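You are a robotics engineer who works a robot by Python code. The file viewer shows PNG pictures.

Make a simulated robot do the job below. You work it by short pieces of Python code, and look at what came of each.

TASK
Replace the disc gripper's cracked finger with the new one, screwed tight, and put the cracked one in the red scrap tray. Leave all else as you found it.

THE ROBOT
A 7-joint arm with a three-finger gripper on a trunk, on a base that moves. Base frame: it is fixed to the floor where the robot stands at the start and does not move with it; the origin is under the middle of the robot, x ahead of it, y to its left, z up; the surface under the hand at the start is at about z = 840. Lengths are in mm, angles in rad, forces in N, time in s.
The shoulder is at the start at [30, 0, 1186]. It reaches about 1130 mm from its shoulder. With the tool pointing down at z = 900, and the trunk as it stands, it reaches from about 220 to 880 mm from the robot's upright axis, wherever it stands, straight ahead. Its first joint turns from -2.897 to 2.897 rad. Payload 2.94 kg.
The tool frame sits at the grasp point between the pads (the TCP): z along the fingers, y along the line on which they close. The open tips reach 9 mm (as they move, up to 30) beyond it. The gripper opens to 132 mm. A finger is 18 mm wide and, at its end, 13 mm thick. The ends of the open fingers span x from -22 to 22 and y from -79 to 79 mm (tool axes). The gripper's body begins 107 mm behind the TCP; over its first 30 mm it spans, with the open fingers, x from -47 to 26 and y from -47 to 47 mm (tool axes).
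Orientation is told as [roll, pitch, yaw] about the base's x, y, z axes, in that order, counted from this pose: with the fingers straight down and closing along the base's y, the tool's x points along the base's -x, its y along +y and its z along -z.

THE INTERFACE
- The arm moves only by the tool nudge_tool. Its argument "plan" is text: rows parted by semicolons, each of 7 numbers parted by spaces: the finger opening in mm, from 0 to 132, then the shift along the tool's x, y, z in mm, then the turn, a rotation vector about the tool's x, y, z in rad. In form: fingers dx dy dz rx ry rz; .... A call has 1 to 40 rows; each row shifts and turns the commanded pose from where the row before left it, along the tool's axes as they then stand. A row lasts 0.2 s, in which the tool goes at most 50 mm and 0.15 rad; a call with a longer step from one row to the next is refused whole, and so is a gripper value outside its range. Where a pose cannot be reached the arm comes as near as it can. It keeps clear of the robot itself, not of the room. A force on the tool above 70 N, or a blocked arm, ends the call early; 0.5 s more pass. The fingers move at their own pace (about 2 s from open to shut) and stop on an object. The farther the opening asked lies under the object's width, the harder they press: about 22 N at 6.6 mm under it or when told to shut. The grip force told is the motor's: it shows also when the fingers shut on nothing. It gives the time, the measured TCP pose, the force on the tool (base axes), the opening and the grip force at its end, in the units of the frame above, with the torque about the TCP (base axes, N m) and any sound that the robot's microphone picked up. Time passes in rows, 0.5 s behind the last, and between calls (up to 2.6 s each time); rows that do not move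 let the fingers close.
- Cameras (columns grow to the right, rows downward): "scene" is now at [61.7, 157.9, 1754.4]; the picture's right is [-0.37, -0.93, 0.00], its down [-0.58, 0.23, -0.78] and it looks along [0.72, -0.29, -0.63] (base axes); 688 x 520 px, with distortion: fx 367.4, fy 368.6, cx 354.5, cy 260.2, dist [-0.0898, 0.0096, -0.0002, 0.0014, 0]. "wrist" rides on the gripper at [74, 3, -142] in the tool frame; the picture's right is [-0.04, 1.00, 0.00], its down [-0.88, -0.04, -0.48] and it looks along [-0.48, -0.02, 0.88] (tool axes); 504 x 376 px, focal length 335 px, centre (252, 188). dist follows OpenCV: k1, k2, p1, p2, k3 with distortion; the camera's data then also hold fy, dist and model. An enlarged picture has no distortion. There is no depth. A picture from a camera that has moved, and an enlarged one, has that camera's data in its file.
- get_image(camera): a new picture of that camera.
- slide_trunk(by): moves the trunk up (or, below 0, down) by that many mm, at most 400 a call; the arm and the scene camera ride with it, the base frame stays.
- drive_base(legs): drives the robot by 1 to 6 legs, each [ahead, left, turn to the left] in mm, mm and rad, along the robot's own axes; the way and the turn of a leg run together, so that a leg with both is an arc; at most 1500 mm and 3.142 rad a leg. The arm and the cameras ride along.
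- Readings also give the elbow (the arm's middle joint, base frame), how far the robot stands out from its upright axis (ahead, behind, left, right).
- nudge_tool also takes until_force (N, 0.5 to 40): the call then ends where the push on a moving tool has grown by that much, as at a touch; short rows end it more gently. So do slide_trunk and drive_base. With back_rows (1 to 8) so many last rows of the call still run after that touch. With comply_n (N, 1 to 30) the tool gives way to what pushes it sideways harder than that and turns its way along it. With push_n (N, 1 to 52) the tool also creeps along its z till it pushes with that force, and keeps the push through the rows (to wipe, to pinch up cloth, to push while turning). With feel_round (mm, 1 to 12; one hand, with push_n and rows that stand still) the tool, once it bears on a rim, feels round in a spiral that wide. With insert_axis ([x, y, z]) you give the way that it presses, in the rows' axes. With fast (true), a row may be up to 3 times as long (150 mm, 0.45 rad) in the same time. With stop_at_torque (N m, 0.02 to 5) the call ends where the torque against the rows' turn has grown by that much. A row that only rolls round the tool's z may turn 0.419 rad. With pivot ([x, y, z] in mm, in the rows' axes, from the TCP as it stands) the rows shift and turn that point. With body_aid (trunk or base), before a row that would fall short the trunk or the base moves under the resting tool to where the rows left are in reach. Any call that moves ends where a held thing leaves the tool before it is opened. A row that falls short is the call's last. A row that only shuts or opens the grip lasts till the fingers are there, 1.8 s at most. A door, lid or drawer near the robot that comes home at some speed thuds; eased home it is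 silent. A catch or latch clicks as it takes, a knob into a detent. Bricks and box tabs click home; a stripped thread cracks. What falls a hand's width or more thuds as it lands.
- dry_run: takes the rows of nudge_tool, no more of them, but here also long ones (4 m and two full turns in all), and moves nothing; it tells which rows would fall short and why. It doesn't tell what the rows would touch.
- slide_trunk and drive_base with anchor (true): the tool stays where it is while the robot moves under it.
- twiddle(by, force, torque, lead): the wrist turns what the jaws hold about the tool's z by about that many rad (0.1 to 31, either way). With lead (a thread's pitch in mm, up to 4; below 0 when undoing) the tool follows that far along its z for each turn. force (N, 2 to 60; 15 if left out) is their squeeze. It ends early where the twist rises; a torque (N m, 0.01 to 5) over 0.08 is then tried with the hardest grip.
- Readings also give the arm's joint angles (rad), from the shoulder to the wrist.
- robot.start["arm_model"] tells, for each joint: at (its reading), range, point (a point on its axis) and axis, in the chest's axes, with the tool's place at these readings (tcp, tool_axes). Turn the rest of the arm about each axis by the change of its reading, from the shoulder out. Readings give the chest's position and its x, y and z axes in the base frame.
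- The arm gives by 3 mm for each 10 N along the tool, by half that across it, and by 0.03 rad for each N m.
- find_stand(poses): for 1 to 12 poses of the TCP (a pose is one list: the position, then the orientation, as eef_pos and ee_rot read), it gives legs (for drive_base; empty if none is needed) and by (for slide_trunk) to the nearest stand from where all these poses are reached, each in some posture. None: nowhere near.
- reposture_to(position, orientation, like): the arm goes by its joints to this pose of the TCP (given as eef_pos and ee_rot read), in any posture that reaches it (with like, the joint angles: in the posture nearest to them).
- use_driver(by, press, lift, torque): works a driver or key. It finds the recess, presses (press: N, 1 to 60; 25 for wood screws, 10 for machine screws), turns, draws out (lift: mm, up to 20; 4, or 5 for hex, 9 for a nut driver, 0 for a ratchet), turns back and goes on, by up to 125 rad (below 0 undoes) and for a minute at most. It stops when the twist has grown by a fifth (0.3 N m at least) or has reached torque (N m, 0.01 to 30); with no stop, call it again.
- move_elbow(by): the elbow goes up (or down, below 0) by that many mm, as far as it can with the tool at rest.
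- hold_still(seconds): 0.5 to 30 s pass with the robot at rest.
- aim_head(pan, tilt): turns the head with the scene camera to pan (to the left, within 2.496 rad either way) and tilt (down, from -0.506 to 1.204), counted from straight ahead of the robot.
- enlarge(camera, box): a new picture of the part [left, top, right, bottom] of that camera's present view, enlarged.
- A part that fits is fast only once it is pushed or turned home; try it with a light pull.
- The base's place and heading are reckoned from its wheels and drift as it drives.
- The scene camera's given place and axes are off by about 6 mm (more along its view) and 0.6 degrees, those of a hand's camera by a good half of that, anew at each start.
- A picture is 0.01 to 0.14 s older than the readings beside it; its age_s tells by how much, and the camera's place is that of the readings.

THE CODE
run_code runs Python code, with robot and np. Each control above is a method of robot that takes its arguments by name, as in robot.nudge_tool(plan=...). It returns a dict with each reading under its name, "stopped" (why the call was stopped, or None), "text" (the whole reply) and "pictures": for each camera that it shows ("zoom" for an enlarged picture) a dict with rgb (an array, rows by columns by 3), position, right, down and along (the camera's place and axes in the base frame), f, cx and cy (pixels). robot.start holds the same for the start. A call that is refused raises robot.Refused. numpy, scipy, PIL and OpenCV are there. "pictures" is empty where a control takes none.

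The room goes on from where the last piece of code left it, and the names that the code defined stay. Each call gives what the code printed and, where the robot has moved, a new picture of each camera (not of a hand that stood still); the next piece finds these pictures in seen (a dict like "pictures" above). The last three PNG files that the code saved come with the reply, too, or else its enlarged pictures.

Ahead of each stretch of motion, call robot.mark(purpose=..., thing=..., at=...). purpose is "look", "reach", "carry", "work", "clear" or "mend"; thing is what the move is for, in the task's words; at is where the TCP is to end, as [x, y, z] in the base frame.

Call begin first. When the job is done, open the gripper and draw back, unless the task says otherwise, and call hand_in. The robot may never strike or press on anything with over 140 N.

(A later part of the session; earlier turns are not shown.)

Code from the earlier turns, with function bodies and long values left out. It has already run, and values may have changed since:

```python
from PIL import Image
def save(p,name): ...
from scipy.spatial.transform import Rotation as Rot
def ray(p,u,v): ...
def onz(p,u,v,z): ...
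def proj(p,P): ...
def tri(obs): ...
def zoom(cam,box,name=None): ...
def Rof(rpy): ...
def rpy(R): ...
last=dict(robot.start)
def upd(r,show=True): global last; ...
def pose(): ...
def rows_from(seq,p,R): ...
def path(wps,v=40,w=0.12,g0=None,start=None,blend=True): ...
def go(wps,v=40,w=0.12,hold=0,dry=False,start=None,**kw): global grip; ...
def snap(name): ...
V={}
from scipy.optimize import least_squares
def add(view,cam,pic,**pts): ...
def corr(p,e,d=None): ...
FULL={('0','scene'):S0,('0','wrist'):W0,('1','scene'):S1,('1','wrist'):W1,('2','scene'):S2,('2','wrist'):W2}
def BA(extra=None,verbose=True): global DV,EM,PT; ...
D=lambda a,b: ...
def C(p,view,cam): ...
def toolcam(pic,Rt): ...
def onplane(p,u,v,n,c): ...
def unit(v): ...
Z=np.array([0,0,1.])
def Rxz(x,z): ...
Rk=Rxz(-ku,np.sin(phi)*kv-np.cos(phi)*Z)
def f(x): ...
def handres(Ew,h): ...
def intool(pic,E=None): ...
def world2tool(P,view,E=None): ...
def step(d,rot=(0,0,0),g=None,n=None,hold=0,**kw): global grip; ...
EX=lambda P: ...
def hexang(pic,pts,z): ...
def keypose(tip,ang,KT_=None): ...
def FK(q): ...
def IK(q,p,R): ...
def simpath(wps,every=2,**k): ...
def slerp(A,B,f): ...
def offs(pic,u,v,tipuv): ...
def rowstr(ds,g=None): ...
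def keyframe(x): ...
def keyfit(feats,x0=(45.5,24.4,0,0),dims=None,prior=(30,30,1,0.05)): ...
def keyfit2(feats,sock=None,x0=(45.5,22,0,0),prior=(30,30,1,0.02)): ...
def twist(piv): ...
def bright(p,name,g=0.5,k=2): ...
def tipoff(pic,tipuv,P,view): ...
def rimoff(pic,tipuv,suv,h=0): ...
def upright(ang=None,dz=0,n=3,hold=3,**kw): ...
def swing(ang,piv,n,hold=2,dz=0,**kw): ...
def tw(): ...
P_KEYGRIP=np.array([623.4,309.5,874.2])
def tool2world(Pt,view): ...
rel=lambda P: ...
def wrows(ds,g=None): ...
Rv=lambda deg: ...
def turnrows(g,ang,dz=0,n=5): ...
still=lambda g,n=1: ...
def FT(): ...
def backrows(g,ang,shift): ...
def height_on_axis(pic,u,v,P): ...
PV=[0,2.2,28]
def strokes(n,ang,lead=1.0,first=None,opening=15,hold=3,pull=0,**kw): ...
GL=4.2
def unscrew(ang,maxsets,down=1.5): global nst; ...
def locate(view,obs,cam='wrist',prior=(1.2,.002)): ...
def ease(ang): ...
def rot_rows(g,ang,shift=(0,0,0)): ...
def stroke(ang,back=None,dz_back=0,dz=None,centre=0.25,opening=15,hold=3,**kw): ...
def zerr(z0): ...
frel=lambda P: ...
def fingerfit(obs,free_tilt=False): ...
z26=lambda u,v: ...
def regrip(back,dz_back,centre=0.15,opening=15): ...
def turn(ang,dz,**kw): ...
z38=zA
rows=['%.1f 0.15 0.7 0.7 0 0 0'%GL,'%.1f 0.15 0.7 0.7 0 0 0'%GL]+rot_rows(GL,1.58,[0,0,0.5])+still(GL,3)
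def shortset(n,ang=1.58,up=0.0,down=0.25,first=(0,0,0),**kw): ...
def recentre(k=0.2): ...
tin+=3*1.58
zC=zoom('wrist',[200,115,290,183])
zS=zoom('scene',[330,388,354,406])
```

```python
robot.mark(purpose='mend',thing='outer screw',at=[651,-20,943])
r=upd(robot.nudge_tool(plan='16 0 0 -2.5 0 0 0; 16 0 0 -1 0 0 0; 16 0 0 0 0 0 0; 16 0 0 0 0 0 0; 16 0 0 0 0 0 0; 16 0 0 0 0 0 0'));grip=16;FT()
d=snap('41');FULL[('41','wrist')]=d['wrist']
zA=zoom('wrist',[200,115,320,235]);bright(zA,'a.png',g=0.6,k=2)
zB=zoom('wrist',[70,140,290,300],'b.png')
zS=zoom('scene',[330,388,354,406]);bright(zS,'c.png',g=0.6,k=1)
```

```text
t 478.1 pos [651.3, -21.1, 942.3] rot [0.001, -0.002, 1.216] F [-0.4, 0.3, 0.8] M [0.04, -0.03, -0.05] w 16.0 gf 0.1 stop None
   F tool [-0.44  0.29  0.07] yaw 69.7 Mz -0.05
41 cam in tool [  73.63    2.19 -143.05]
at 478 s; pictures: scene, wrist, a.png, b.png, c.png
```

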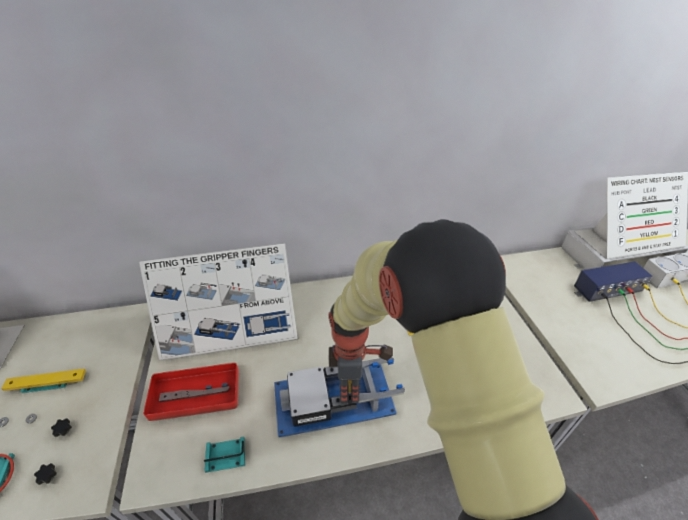

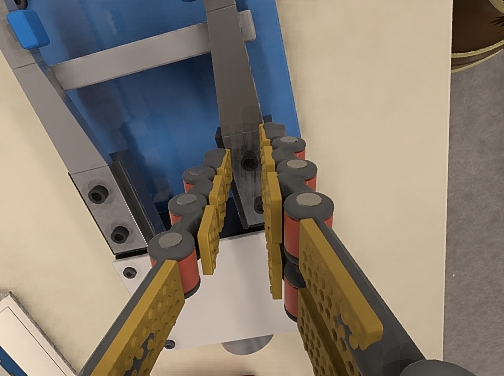

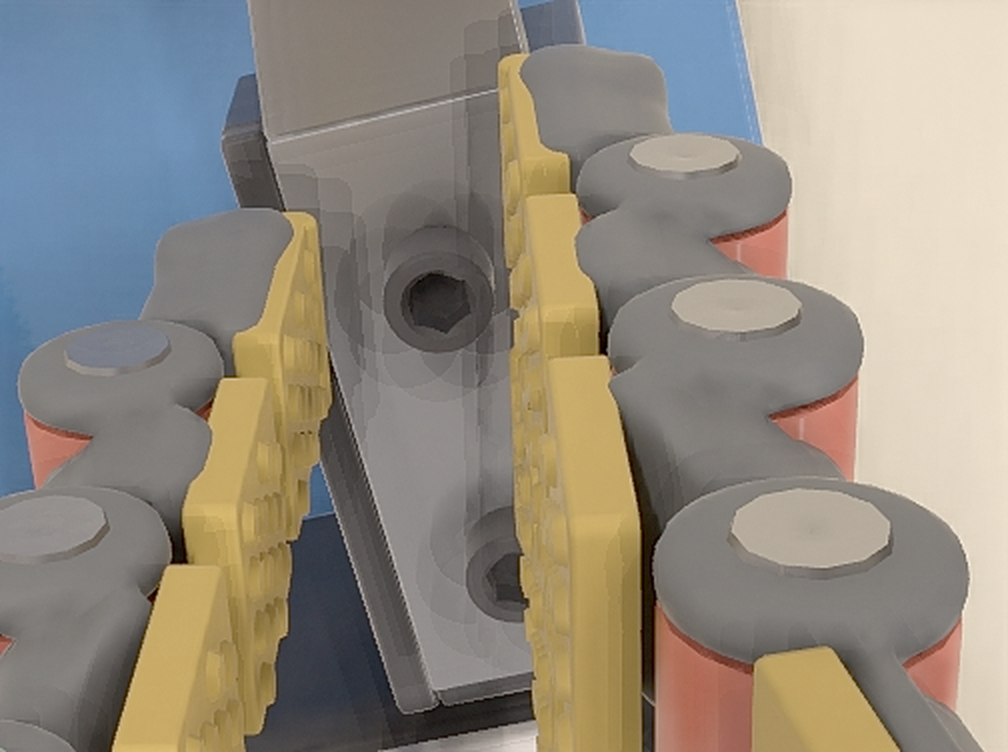

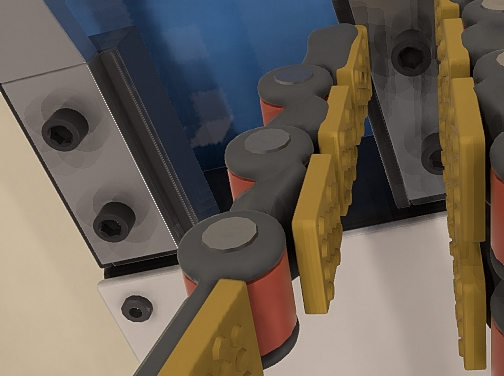

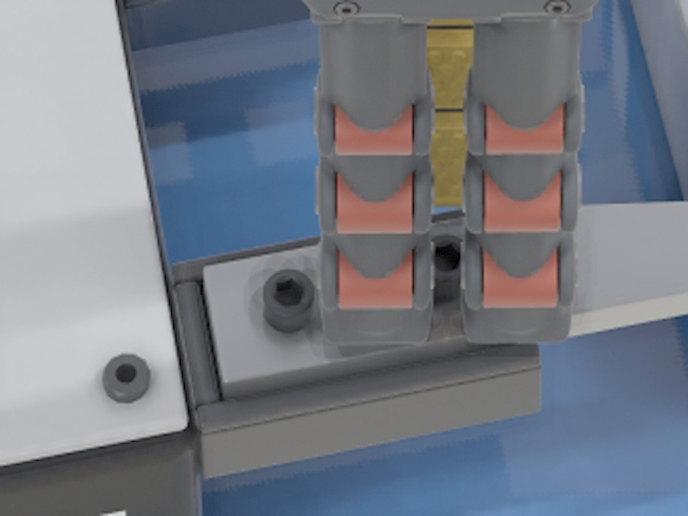

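```python
GL=5.0
robot.mark(purpose='work',thing='outer screw',at=[650.5,-19,937.5])
last['mean force']=[0,0,0]
rows=rot_rows(15,-1.58,[-0.5,0.3,3.4])+still(GL)
r=upd(robot.nudge_tool(plan=';'.join(rows),pivot=PV));grip=GL
zC0=zoom('wrist',[230,140,270,180]);bright(zC0,'a.png',g=0.5,k=1)
assert 4.6<r['grip_width']<7.5
r=turn(1.58,0.3)
zC=zoom('wrist',[230,140,270,180]);bright(zC,'b.png',g=0.5,k=1)
```

```text
t 480.2 pos [649.7, -17.8, 940.0] rot [0.001, -0.006, 2.799] F [-0.4, -3.0, 0.9] M [-0.05, 0.03, -0.02] w 6.4 gf 4.4 stop None
t 481.9 pos [650.5, -20.8, 938.9] rot [0.004, -0.001, 1.216] F [-1.7, -0.1, -0.8] M [0.02, 0.05, 0.01] w 5.5 gf 3.6 stop None
   F tool [0.31 1.64 0.01] yaw 69.7 Mz 0.01
at 482 s; pictures: scene, wrist, a.png, b.png
```

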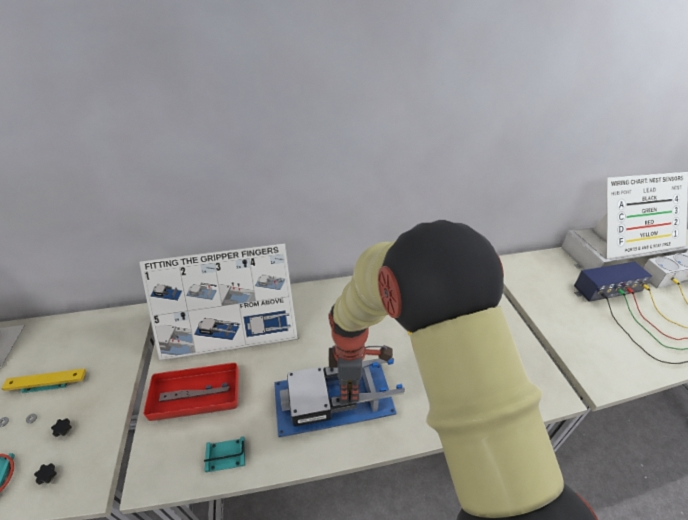

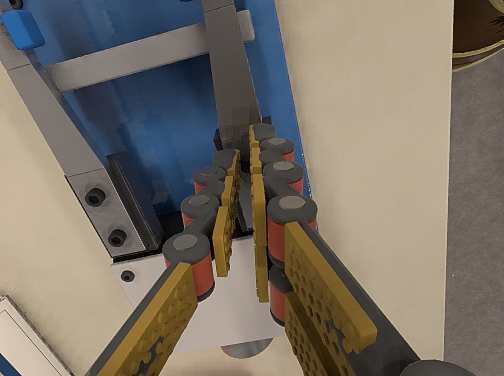

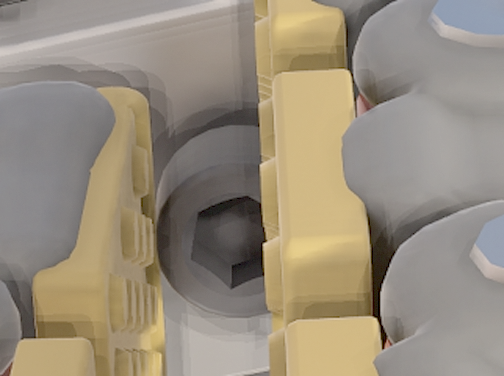

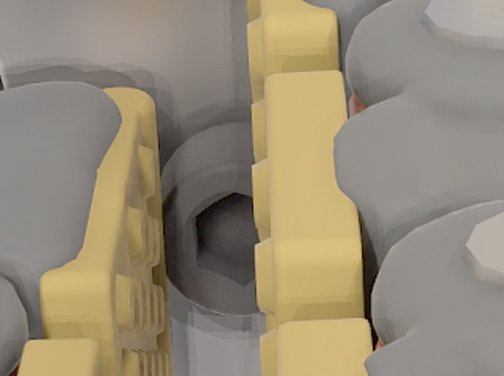

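```python
def one(ztarget,ang=1.58,back=None):
    sh=recentre(0.15)+[0,0,float(np.clip(0.6*(last['eef_pos'][2]-ztarget),-0.5,0.6))]
    r=upd(robot.nudge_tool(plan=';'.join(still(15)+rot_rows(15,-(ang if back is None else back),sh)+still(GL)),pivot=PV),show=False)
    a=zoom('wrist',[230,140,270,180])['rgb'][130:340,130:290]
    assert 4.6<r['grip_width']<7.8 and not r['stopped'],r['text']
    r=turn(ang,0.15)
    b=zoom('wrist',[230,140,270,180])['rgb'][130:340,130:290]
    assert 4.6<r['grip_width']<7.8 and not r['stopped'],r['text']
    return np.vstack([a,b])
def strip(ims,name='a.png'):
    im=np.hstack(ims);Image.fromarray(np.clip(255*(im/255.)**0.45,0,255).astype('uint8')).resize((im.shape[1]*3//2,im.shape[0]*3//2),Image.LANCZOS).save(name)
ims=[one(938.2) for i in range(3)];strip(ims)
zS=zoom('scene',[330,388,354,406]);bright(zS,'c.png',g=0.6,k=1)
```

```text
t 486.7 pos [651.1, -21.1, 939.8] rot [-0.001, 0.004, 1.216] F [0.1, -0.7, 0.9] M [-0.07, 0.02, 0.03] w 5.4 gf 15.9 stop None
   F tool [ 0.84 -0.15  0.04] yaw 69.7 Mz 0.03
t 491.4 pos [651.2, -20.7, 937.7] rot [0.008, 0.003, 1.218] F [-2.9, 0.6, -0.9] M [0.0, 0.03, 0.01] w 5.2 gf 14.0 stop None
   F tool [1.34 1.86 0.07] yaw 69.8 Mz 0.01
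t 496.0 pos [651.6, -20.6, 938.7] rot [0.0, 0.002, 1.215] F [0.7, 0.1, 0.1] M [-0.07, -0.1, 0.01] w 5.5 gf 4.1 stop None
   F tool [ 0.87  0.65 -0.01] yaw 69.6 Mz 0.01
at 496 s; pictures: scene, wrist, a.png, c.png
```

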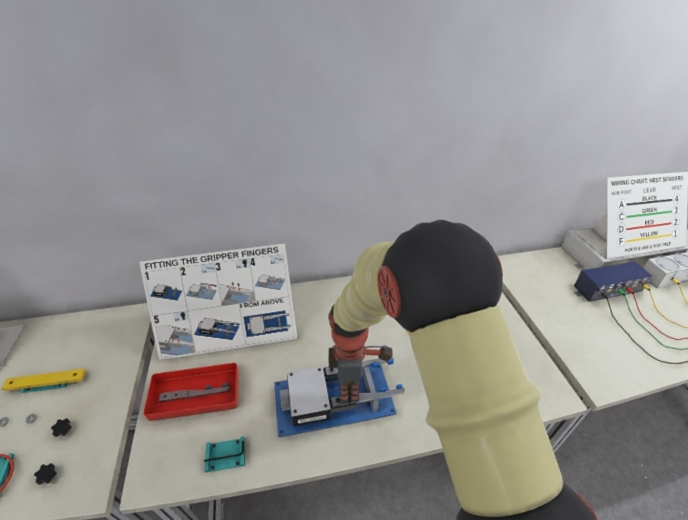

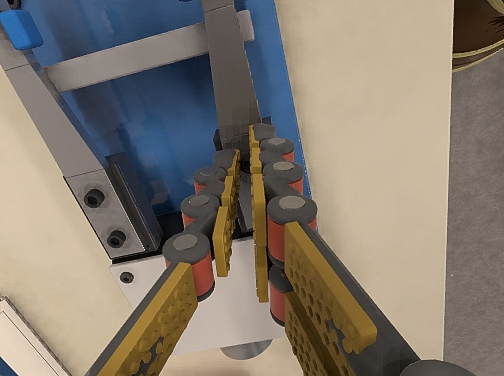

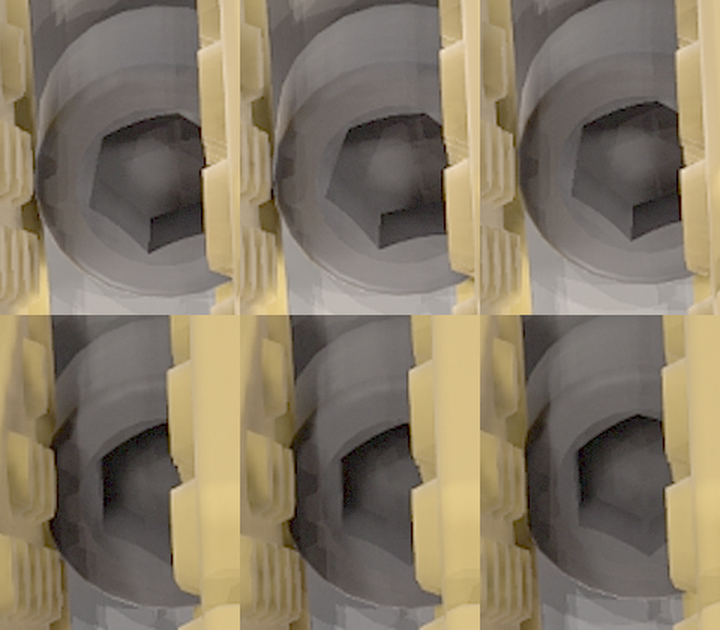

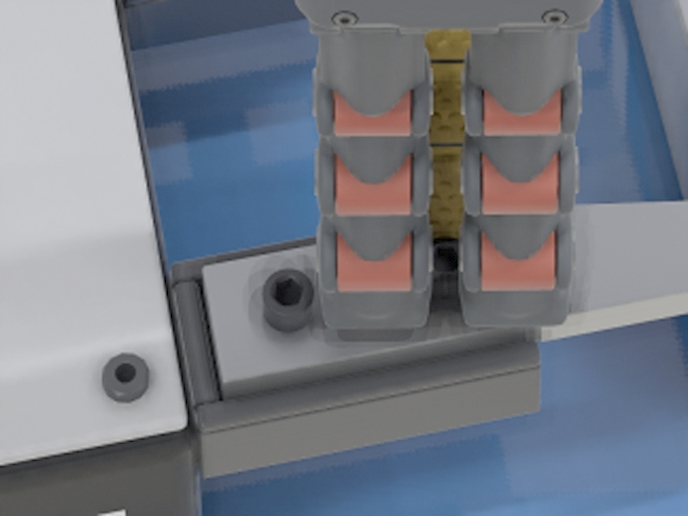

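```python
zS=zoom('scene',[318,360,362,412]);bright(zS,'a.png',g=0.6,k=2)
print(zS['f'],zS['rgb'].shape)
bright(z38,'b.png',g=0.6,k=2)
```

```text
3526.2 (516, 688, 3)
at 496 s; pictures: a.png, b.png
```

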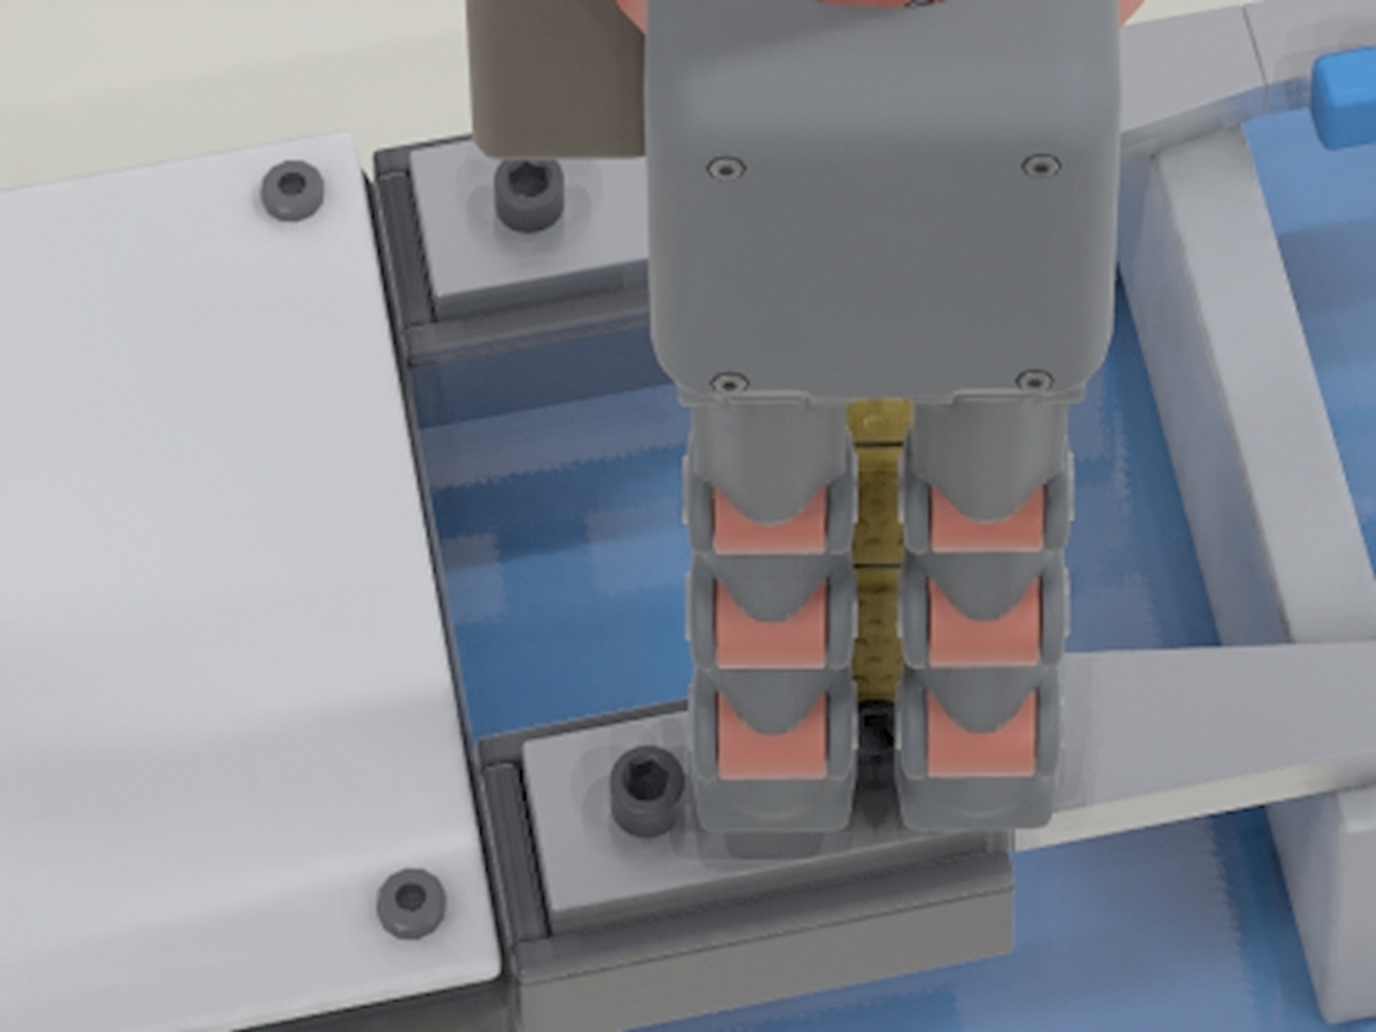

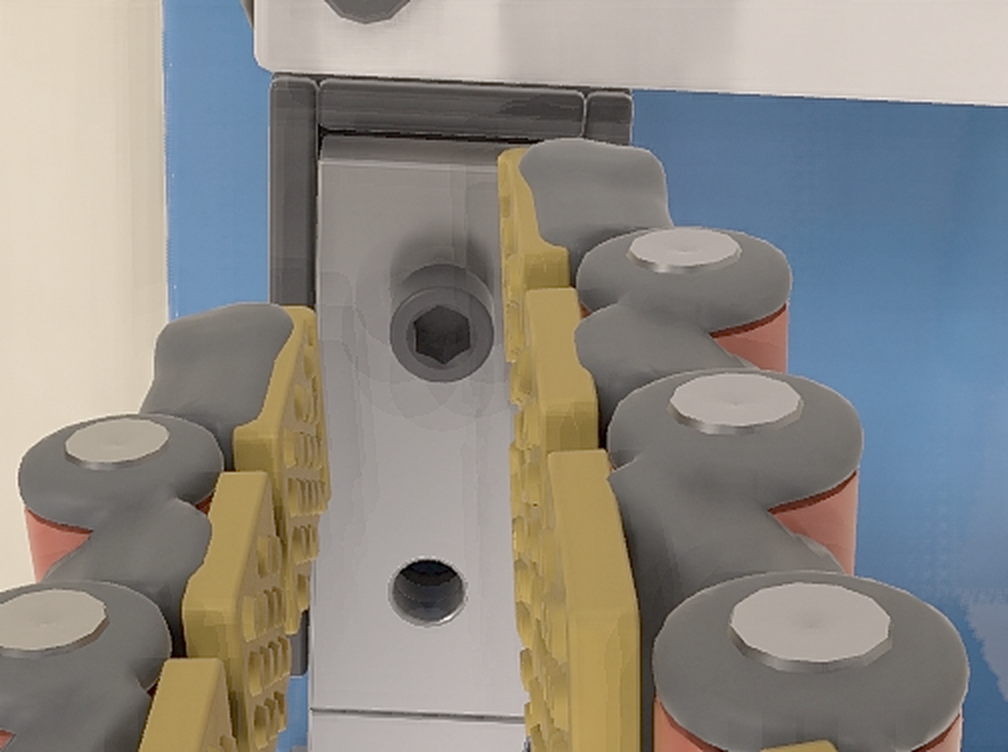

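```python
locate('42',[('c2',zS,410/2,897/2),('c3',zS,292/2,183/2),('f1',zS,528/2,180/2)],cam='scene',prior=(3,.003))
a=C(zS,'42','scene')
print('s1',height_on_axis(a,647/2,778/2,PT['s1']),'s2',height_on_axis(a,876/2,733/2,PT['s2']))
W=V['38']['wrist']
t=intool(z38)
def res(x):
    r=[]
    for (e,n),u,v in [((30,0),428,590),((-14.8,-11.8),320,161),((45,-11.8),311,710)]:
        r+=list(proj(t,np.array(x[:3])+Rot.from_euler('z',x[3]).apply([e,-n,0]))-[u/2,v/2])
    return r
s=least_squares(res,[0,0,48,np.pi]);print(s.x,s.fun)
h=np.array(s.x[:3])+Rot.from_euler('z',s.x[3]).apply([-0.25,0,0])
print('s1 by wrist',height_on_axis(t,441.5/2,334/2,h))
```

```text
view 42 [-1.1  -0.02  0.33] [-0.02  0.03 -0.01] res [-0.09  0.33 -0.32  0.29  0.44 -0.63]
s1 (np.float64(-0.5704939801283899), np.float64(0.1214438487117171)) s2 (np.float64(-0.3794974434914593), np.float64(0.25420391570003376))
[-0.86  1.74 49.57  3.23] [ 0.17  0.32 -0.09 -0.03 -0.07 -0.3 ]
s1 by wrist (np.float64(-4.857891953194297), np.float64(0.1101165743162785))
at 496 s; pictures: none, as the robot has not moved
```

```python
ims=[one(938.0) for i in range(2)];strip(ims)
```

```text
t 500.6 pos [650.8, -21.4, 938.9] rot [0.001, 0.001, 1.21] F [-3.2, -0.2, -0.8] M [0.0, 0.07, 0.0] w 5.2 gf 14.6 stop None
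   F tool [0.7  1.31 0.24] yaw 69.3 Mz 0.0
t 505.3 pos [650.1, -21.1, 938.3] rot [0.001, 0.003, 1.217] F [2.0, -0.6, 1.2] M [-0.01, -0.02, -0.02] w 5.5 gf 4.8 stop None
   F tool [ 0.46 -1.05 -1.01] yaw 69.7 Mz -0.02
at 505 s; pictures: scene, wrist, a.png
```

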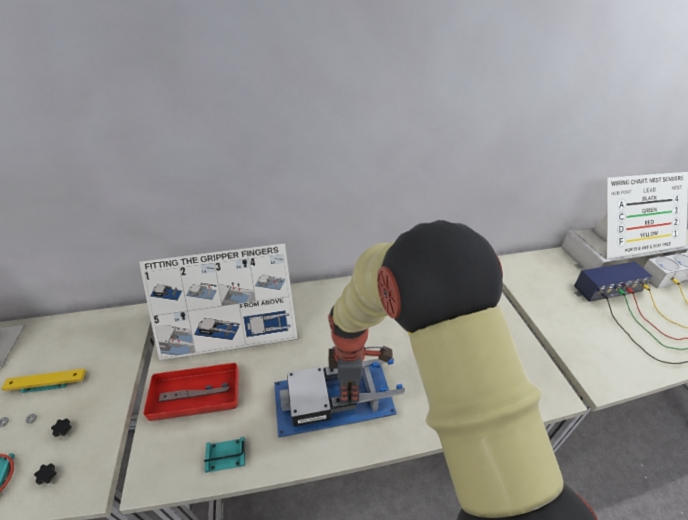

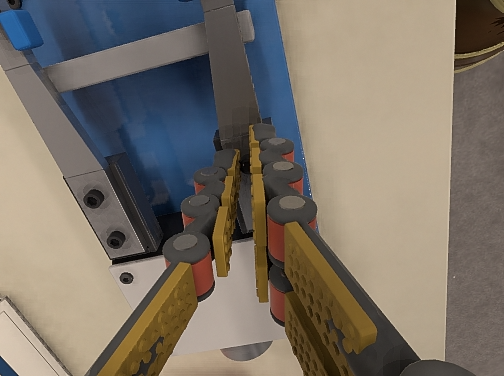

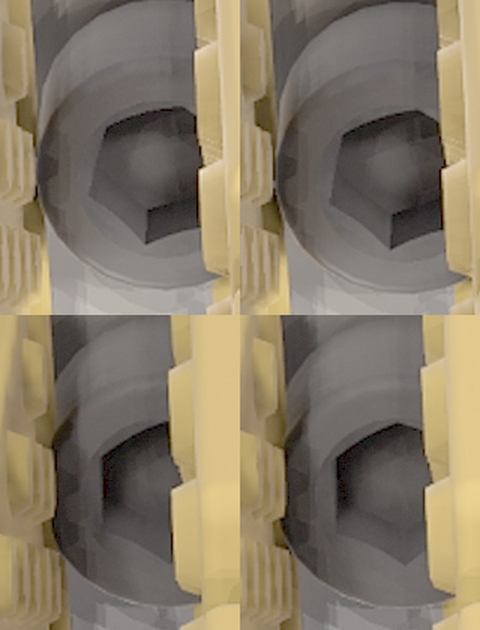

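```python
r=robot.get_image(camera='wrist');print([k for k in r.keys()],r['text'])
zC=zoom('wrist',[225,135,275,180]);bright(zC,'a.png',g=0.45,k=2)
```

```text
['stopped', 'text', 'taken', 'pictures'] taken
at 505 s; pictures: a.png
```

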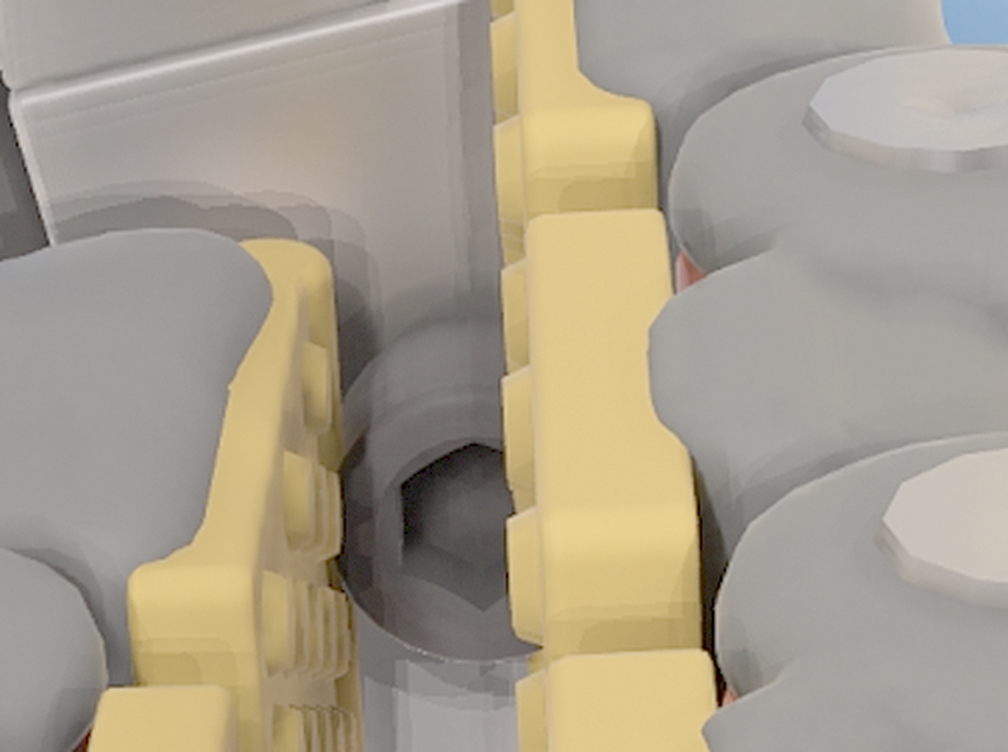

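```python
GL=3.8;grip=GL
sh=recentre(0.15)+[0,0,0.3]
r=upd(robot.nudge_tool(plan=';'.join(still(15)+rot_rows(15,-1.58,sh)+still(GL)),pivot=PV))
assert 4.6<r['grip_width']<7.8
rows=['%.1f 0 0 0.02 0 0 0.1975'%GL]*8+still(GL,3)
r=upd(robot.nudge_tool(plan=';'.join(rows),pivot=PV,stop_at_torque=0.09));FT()
zC=zoom('wrist',[230,140,270,180]);bright(zC,'b.png',g=0.5,k=1)
```

```text
t 508.1 pos [650.8, -19.5, 937.2] rot [0.004, -0.006, 2.794] F [1.5, -2.6, -0.9] M [-0.04, 0.0, -0.01] w 6.8 gf 6.6 stop None
t 510.4 pos [651.1, -20.3, 937.0] rot [0.0, 0.004, 1.214] F [2.1, 0.0, -1.0] M [-0.02, -0.01, 0.0] w 5.2 gf 17.9 stop None
   F tool [ 0.17 -2.12  0.01] yaw 69.6 Mz 0.0
at 510 s; pictures: scene, wrist, b.png
```

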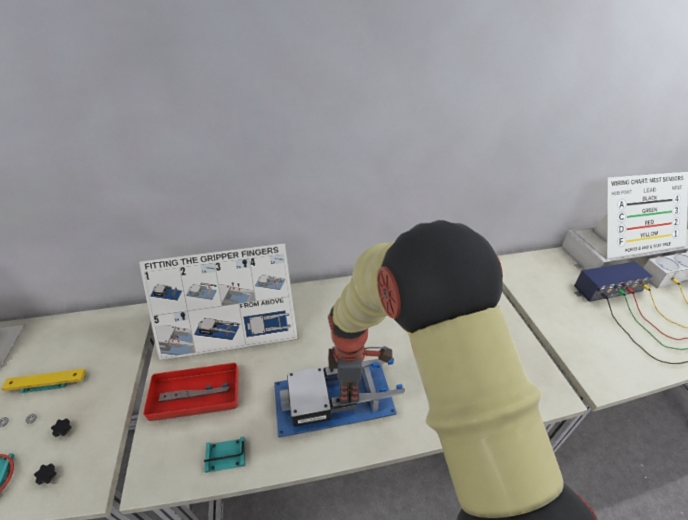

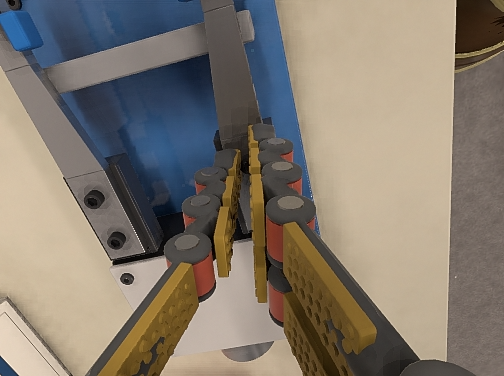

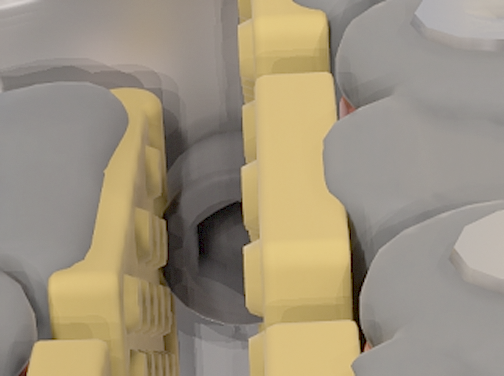

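```python
zS=zoom('scene',[330,388,354,406]);a=zS['rgb'][200:350,230:510]
Image.fromarray(np.clip(255*(a/255.)**0.5,0,255).astype('uint8')).resize((1120,600),Image.BICUBIC).save('a.png')
a=C(zS,'42','scene');print(proj(a,PT['s1']),proj(a,PT['s2']),proj(a,PT['s2']+Z),proj(a,PT['c2']))
```

```text
[288.27 290.82] [445.45 260.29] [445.48 257.39] [125.41 375.29]
at 510 s; pictures: a.png
```

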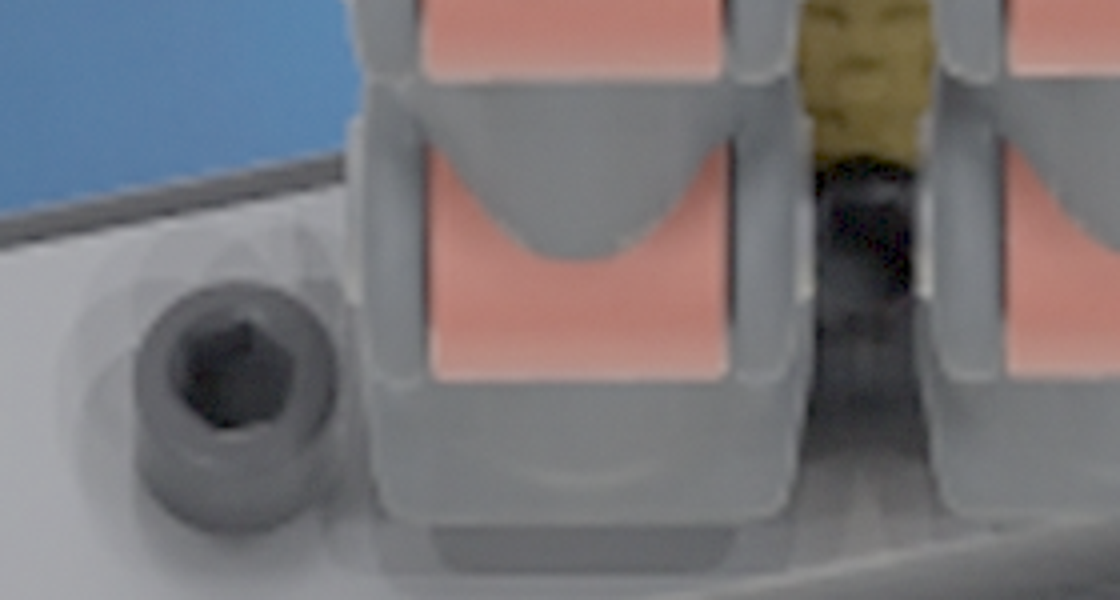

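```python
p,R=pose()
robot.mark(purpose='clear',thing='outer screw',at=(p+[0,0,18]).tolist())
r=upd(robot.nudge_tool(plan='16 0 0 0 0 0 0; 16 0 0 -6 0 0 0; 16 0 0 -12 0 0 0'));grip=16
d=snap('43');FULL[('43','wrist')]=d['wrist']
z43=zoom('wrist',[220,130,280,215]);bright(z43,'c.png',g=0.5,k=2)
z43b=zoom('wrist',[70,140,290,300])
p,R=pose()
pa=P_KEYGRIP+[1,1.6,0]-Rk[:,2]*24
robot.mark(purpose='reach',thing='hex key',at=P_KEYGRIP.tolist())
r=go([(p+[-4,40,25],slerp(R,Rk,0.1),10),(pa+[-14,-50,62],slerp(R,Rk,0.9),10),(pa-Rk[:,2]*18,Rk,10),(pa,Rk,10)])
d=snap('44');FULL[('44','wrist')]=d['wrist']
zW4a=zoom('wrist',[165,30,325,150],'a.png')
zW4b=zoom('wrist',[195,105,305,187],'b.png')
```

```text
t 512.0 pos [649.7, -22.2, 955.3] rot [0.0, 0.004, 1.214] F [-0.5, -0.4, -0.1] M [0.0, 0.02, -0.01] w 16.0 gf 0.1 stop None
43 cam in tool [  71.9     3.83 -142.11]
t 514.8 pos [614.2, 316.3, 897.2] rot [-0.524, 0.0, 1.421] F [0.6, 0.3, 0.5] M [0.0, -0.03, 0.0] w 10.1 gf 0.0 stop None
44 cam in tool [  73.29    2.13 -143.18]
at 515 s; pictures: scene, wrist, c.png, a.png, b.png
```

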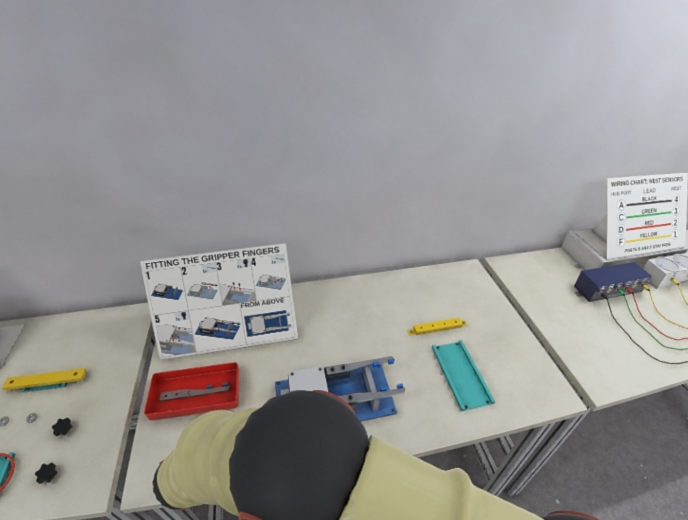

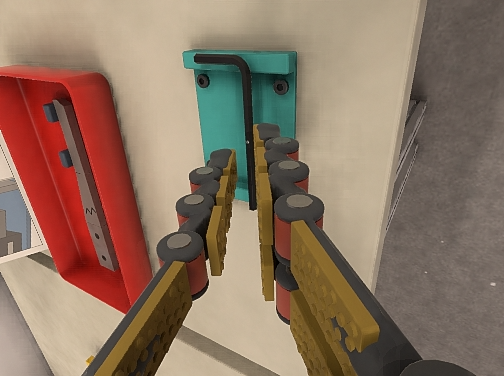

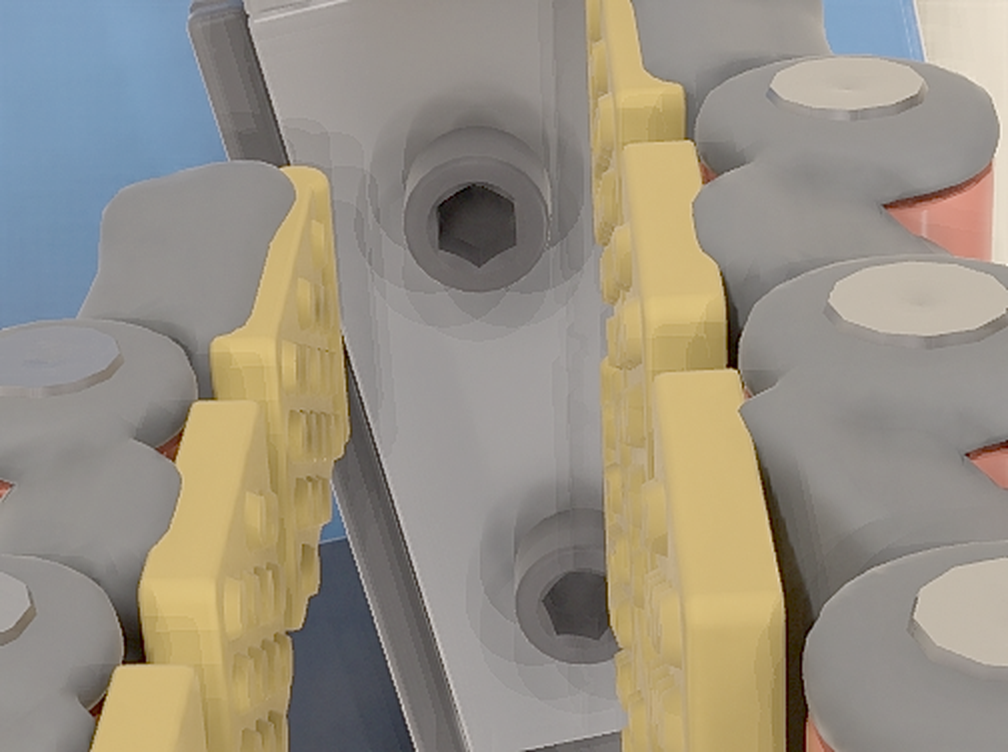

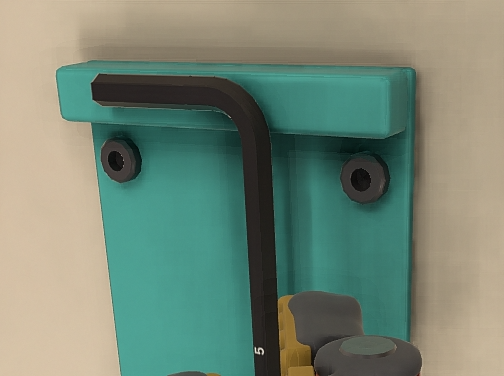

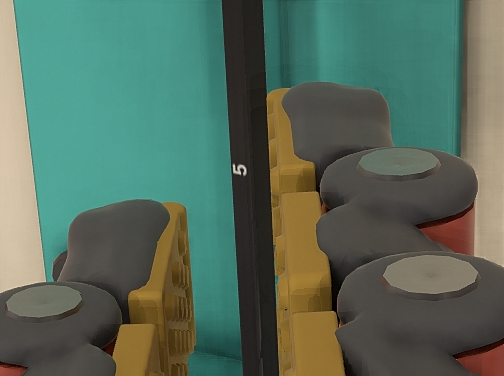

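```python
locate('44',[('k2',zW4a,116,160),('k3',zW4a,362,180)],prior=(3,.003))
a=C(zW4a,'44','wrist');b=C(zW4b,'44','wrist');zk=PT['k5'][2]-2.5
A=onz(a,256,150,zk);B=onz(b,260,370,zk);Sh=onz(a,95,90,zk);L5=onz(b,240,169,zk+2.5)-2.5*Z;print(A,B,Sh,L5,unit(B-A),'orig',PT['k5'])
print([world2tool(x,'44') for x in (A,B,Sh,L5,PT['k3'],PT['k4'])])
locate('43',[('s2',z43,477/2,223/2),('s1',z43,577/2,604/2)],prior=(3,.003))
c_=C(z43,'43','wrist')
print(hexang(c_,np.array([(476,183),(514,199),(516,241),(479,268),(440,249),(438,204)])/2,PT['s2'][2]))
print([np.degrees(np.arctan2(*(onz(c_,u/2,v/2,PT['s1'][2])-onz(c_,577/2,604/2,PT['s1'][2]))[[1,0]]))%60 for u,v in [(562,574),(541,603),(555,635),(599,639),(600,570)]])
locate('38',[('s1',z38,441.5/2,334/2)],prior=(3,.002))
print(hexang(C(z38,'38','wrist'),np.array([(442,304),(470,319),(468,349),(440,364),(413,346),(415,318)])/2,PT['s1'][2]))
```

```text
view 44 [-0.42 -1.13 -1.63] [-0.01  0.02 -0.02] res [ 0.07 -0.06 -0.05  0.04]
[628.93 271.89 855.41] [638.79 336.88 855.41] [661.09 258.03 855.41] [634.19 307.08 855.41] [0.15 0.99 0.  ] orig [630.55 306.9  857.91]
[array([41.15,  1.85, 49.51]), array([-24.59,   1.69,  49.44]), array([ 50.08, -27.56,  66.3 ]), array([ 5.56,  1.83, 49.44]), array([35.3 , 20.  , 49.45]), array([-22.12,  19.69,  49.76])]
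view 43 [-0.51 -1.87  2.46] [-0.02  0.    0.25] res [-1.63  0.19  1.74 -0.2 ]
(array([649.36, -19.91, 914.43]), np.float64(10.75939749848086), np.float64(3.01430001435345))
[np.float64(31.215169333403537), np.float64(35.65840852304065), np.float64(36.00471139327747), np.float64(36.35770530534546), np.float64(37.2234605125968)]
view 38 [-1.95  0.12  0.06] [ 0.    0.01 -0.  ] res [-0.02  0.  ]
(array([654.02,   9.66, 914.61]), np.float64(21.5244688673813), np.float64(2.937204714834404))
at 515 s; pictures: none, as the robot has not moved
```

```python
r=step([5.7,0.5,17],n=3)
d=snap('45');FULL[('45','wrist')]=d['wrist']
zW4a=zoom('wrist',[165,40,325,160],'a.png')
zW4b=zoom('wrist',[195,115,305,197],'b.png')
```

```text
t 515.9 pos [621.2, 308.1, 881.9] rot [-0.524, 0.0, 1.421] F [0.6, 0.2, -0.2] M [-0.02, 0.0, 0.0] w 10.1 gf 0.2 stop None
45 cam in tool [  73.05    2.03 -141.61]
at 516 s; pictures: scene, wrist, a.png, b.png
```

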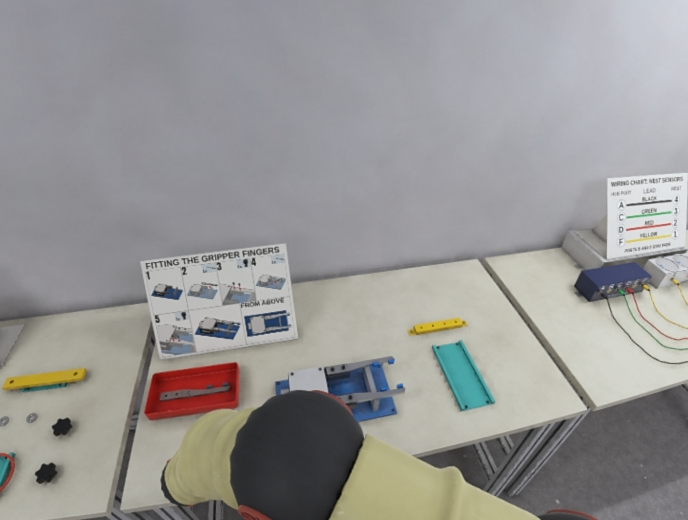

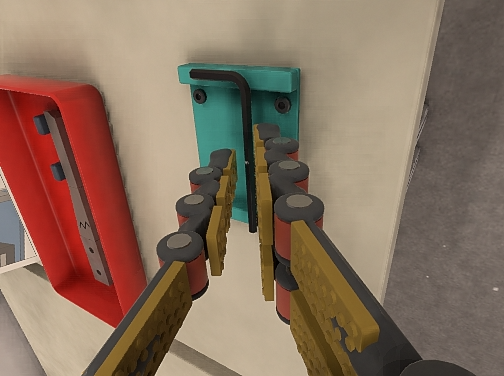

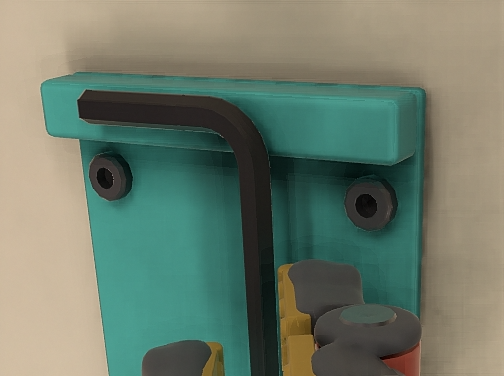

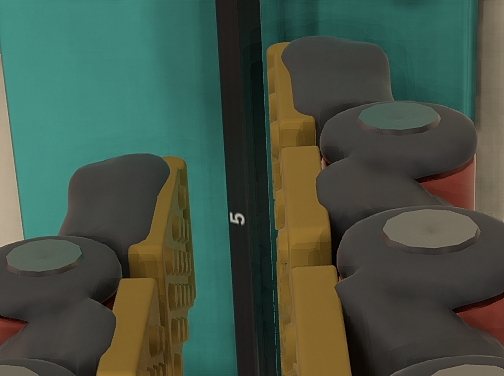

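```python
locate('45',[('k2',zW4a,106,178),('k3',zW4a,366,206)],prior=(3,.003))
b=C(zW4b,'45','wrist');L5=onz(b,238,218,zk+2.5)-2.5*Z
kt=world2tool(L5,'45');print(kt,world2tool(PT['k3'],'45'),world2tool(PT['k4'],'45'))
dy=float(np.clip(kt[1]-1.9,-1,1))
r=upd(robot.nudge_tool(plan=rowstr([[0,dy,3],[0,0,2.5]]+[[0,0,0.8]]*6,10),until_force=3.5))
d=snap('46');FULL[('46','wrist')]=d['wrist']
zW6a=zoom('wrist',[160,45,320,165],'a.png')
zW6b=zoom('wrist',[195,115,305,197],'b.png')
```

```text
view 45 [-2.07  0.19  0.89] [ 0.    0.01 -0.04] res [-0.07 -0.17  0.07  0.16]
[-0.51  1.62 33.47] [29.39 19.6  33.58] [-28.03  19.35  33.82]
t 517.7 pos [625.9, 308.5, 873.1] rot [-0.522, 0.001, 1.42] F [-0.9, 0.1, 2.5] M [-0.01, 0.02, -0.02] w 9.8 gf 0.0 stop None
46 cam in tool [  74.27    2.24 -143.1 ]
at 518 s; pictures: scene, wrist, a.png, b.png
```

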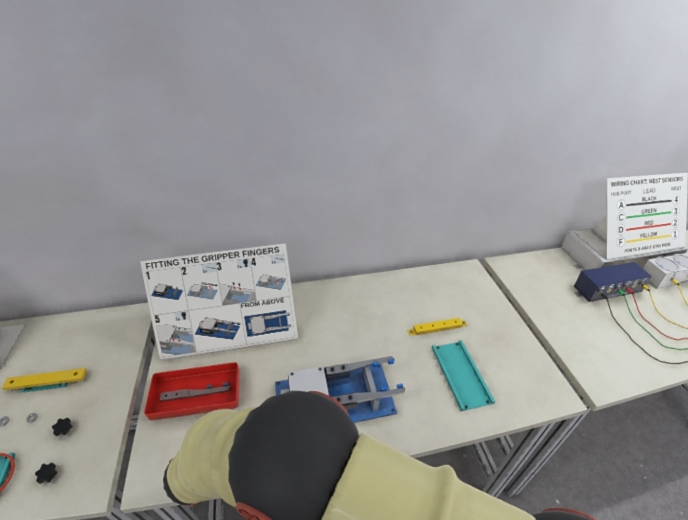

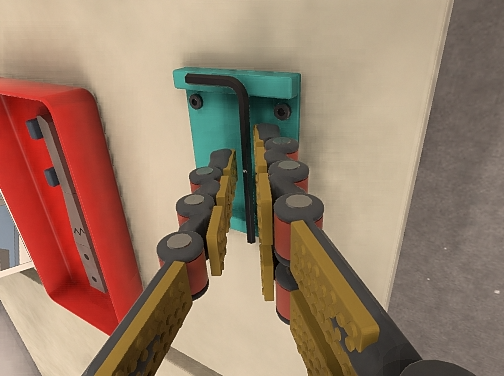

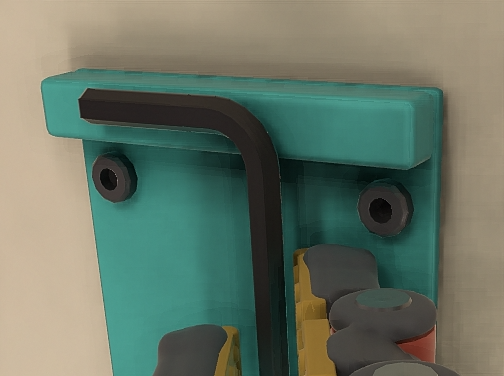

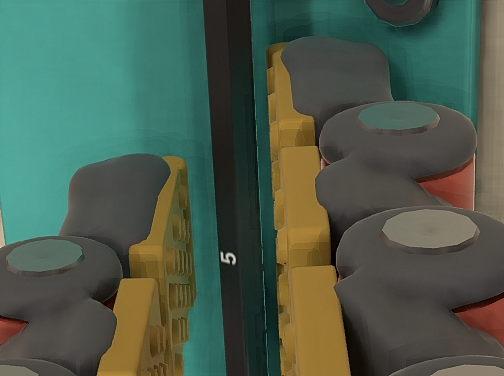

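```python
locate('46',[('k2',zW6a,109,178),('k3',zW6a,382,211)],prior=(3,.003))
b=C(zW6b,'46','wrist');L5=onz(b,229,258,zk+2.5)-2.5*Z
kt=world2tool(L5,'46');print(kt)
r=upd(robot.nudge_tool(plan='10 0 -0.8 0.3 0 0 0; 0 0 0 0 0 0 0; 0 0 0 0 0 0 0; 0 0 0 0 0 0 0'));grip=0
P_KEY2=pose()[0].copy()
robot.mark(purpose='carry',thing='hex key',at=[615,35,958])
p,R=pose()
r=go([(p+[0,0,40],R,0)],v=15)
d=snap('47');FULL[('47','wrist')]=d['wrist']
zB=zoom('wrist',[160,45,320,165],'b.png')
zA=zoom('wrist',[155,50,219,98],'a.png')
zC=zoom('wrist',[175,120,335,260]);bright(zC,'c.png',k=1)
```

```text
view 46 [-1.01 -0.34 -0.97] [-0.01 -0.01  0.09] res [-0.03  0.35  0.04 -0.31]
[-0.79  0.82 22.96]
t 519.0 pos [626.5, 307.5, 872.1] rot [-0.524, -0.007, 1.421] F [-0.5, 0.0, -0.2] M [-0.01, 0.01, -0.02] w 5.3 gf 20.5 stop None
t 520.5 pos [626.8, 307.4, 912.5] rot [-0.524, -0.007, 1.421] F [-0.5, 0.8, -0.1] M [0.03, 0.02, -0.01] w 5.3 gf 20.7 stop None
47 cam in tool [  72.72    2.14 -141.46]
at 520 s; pictures: scene, wrist, b.png, a.png, c.png
```

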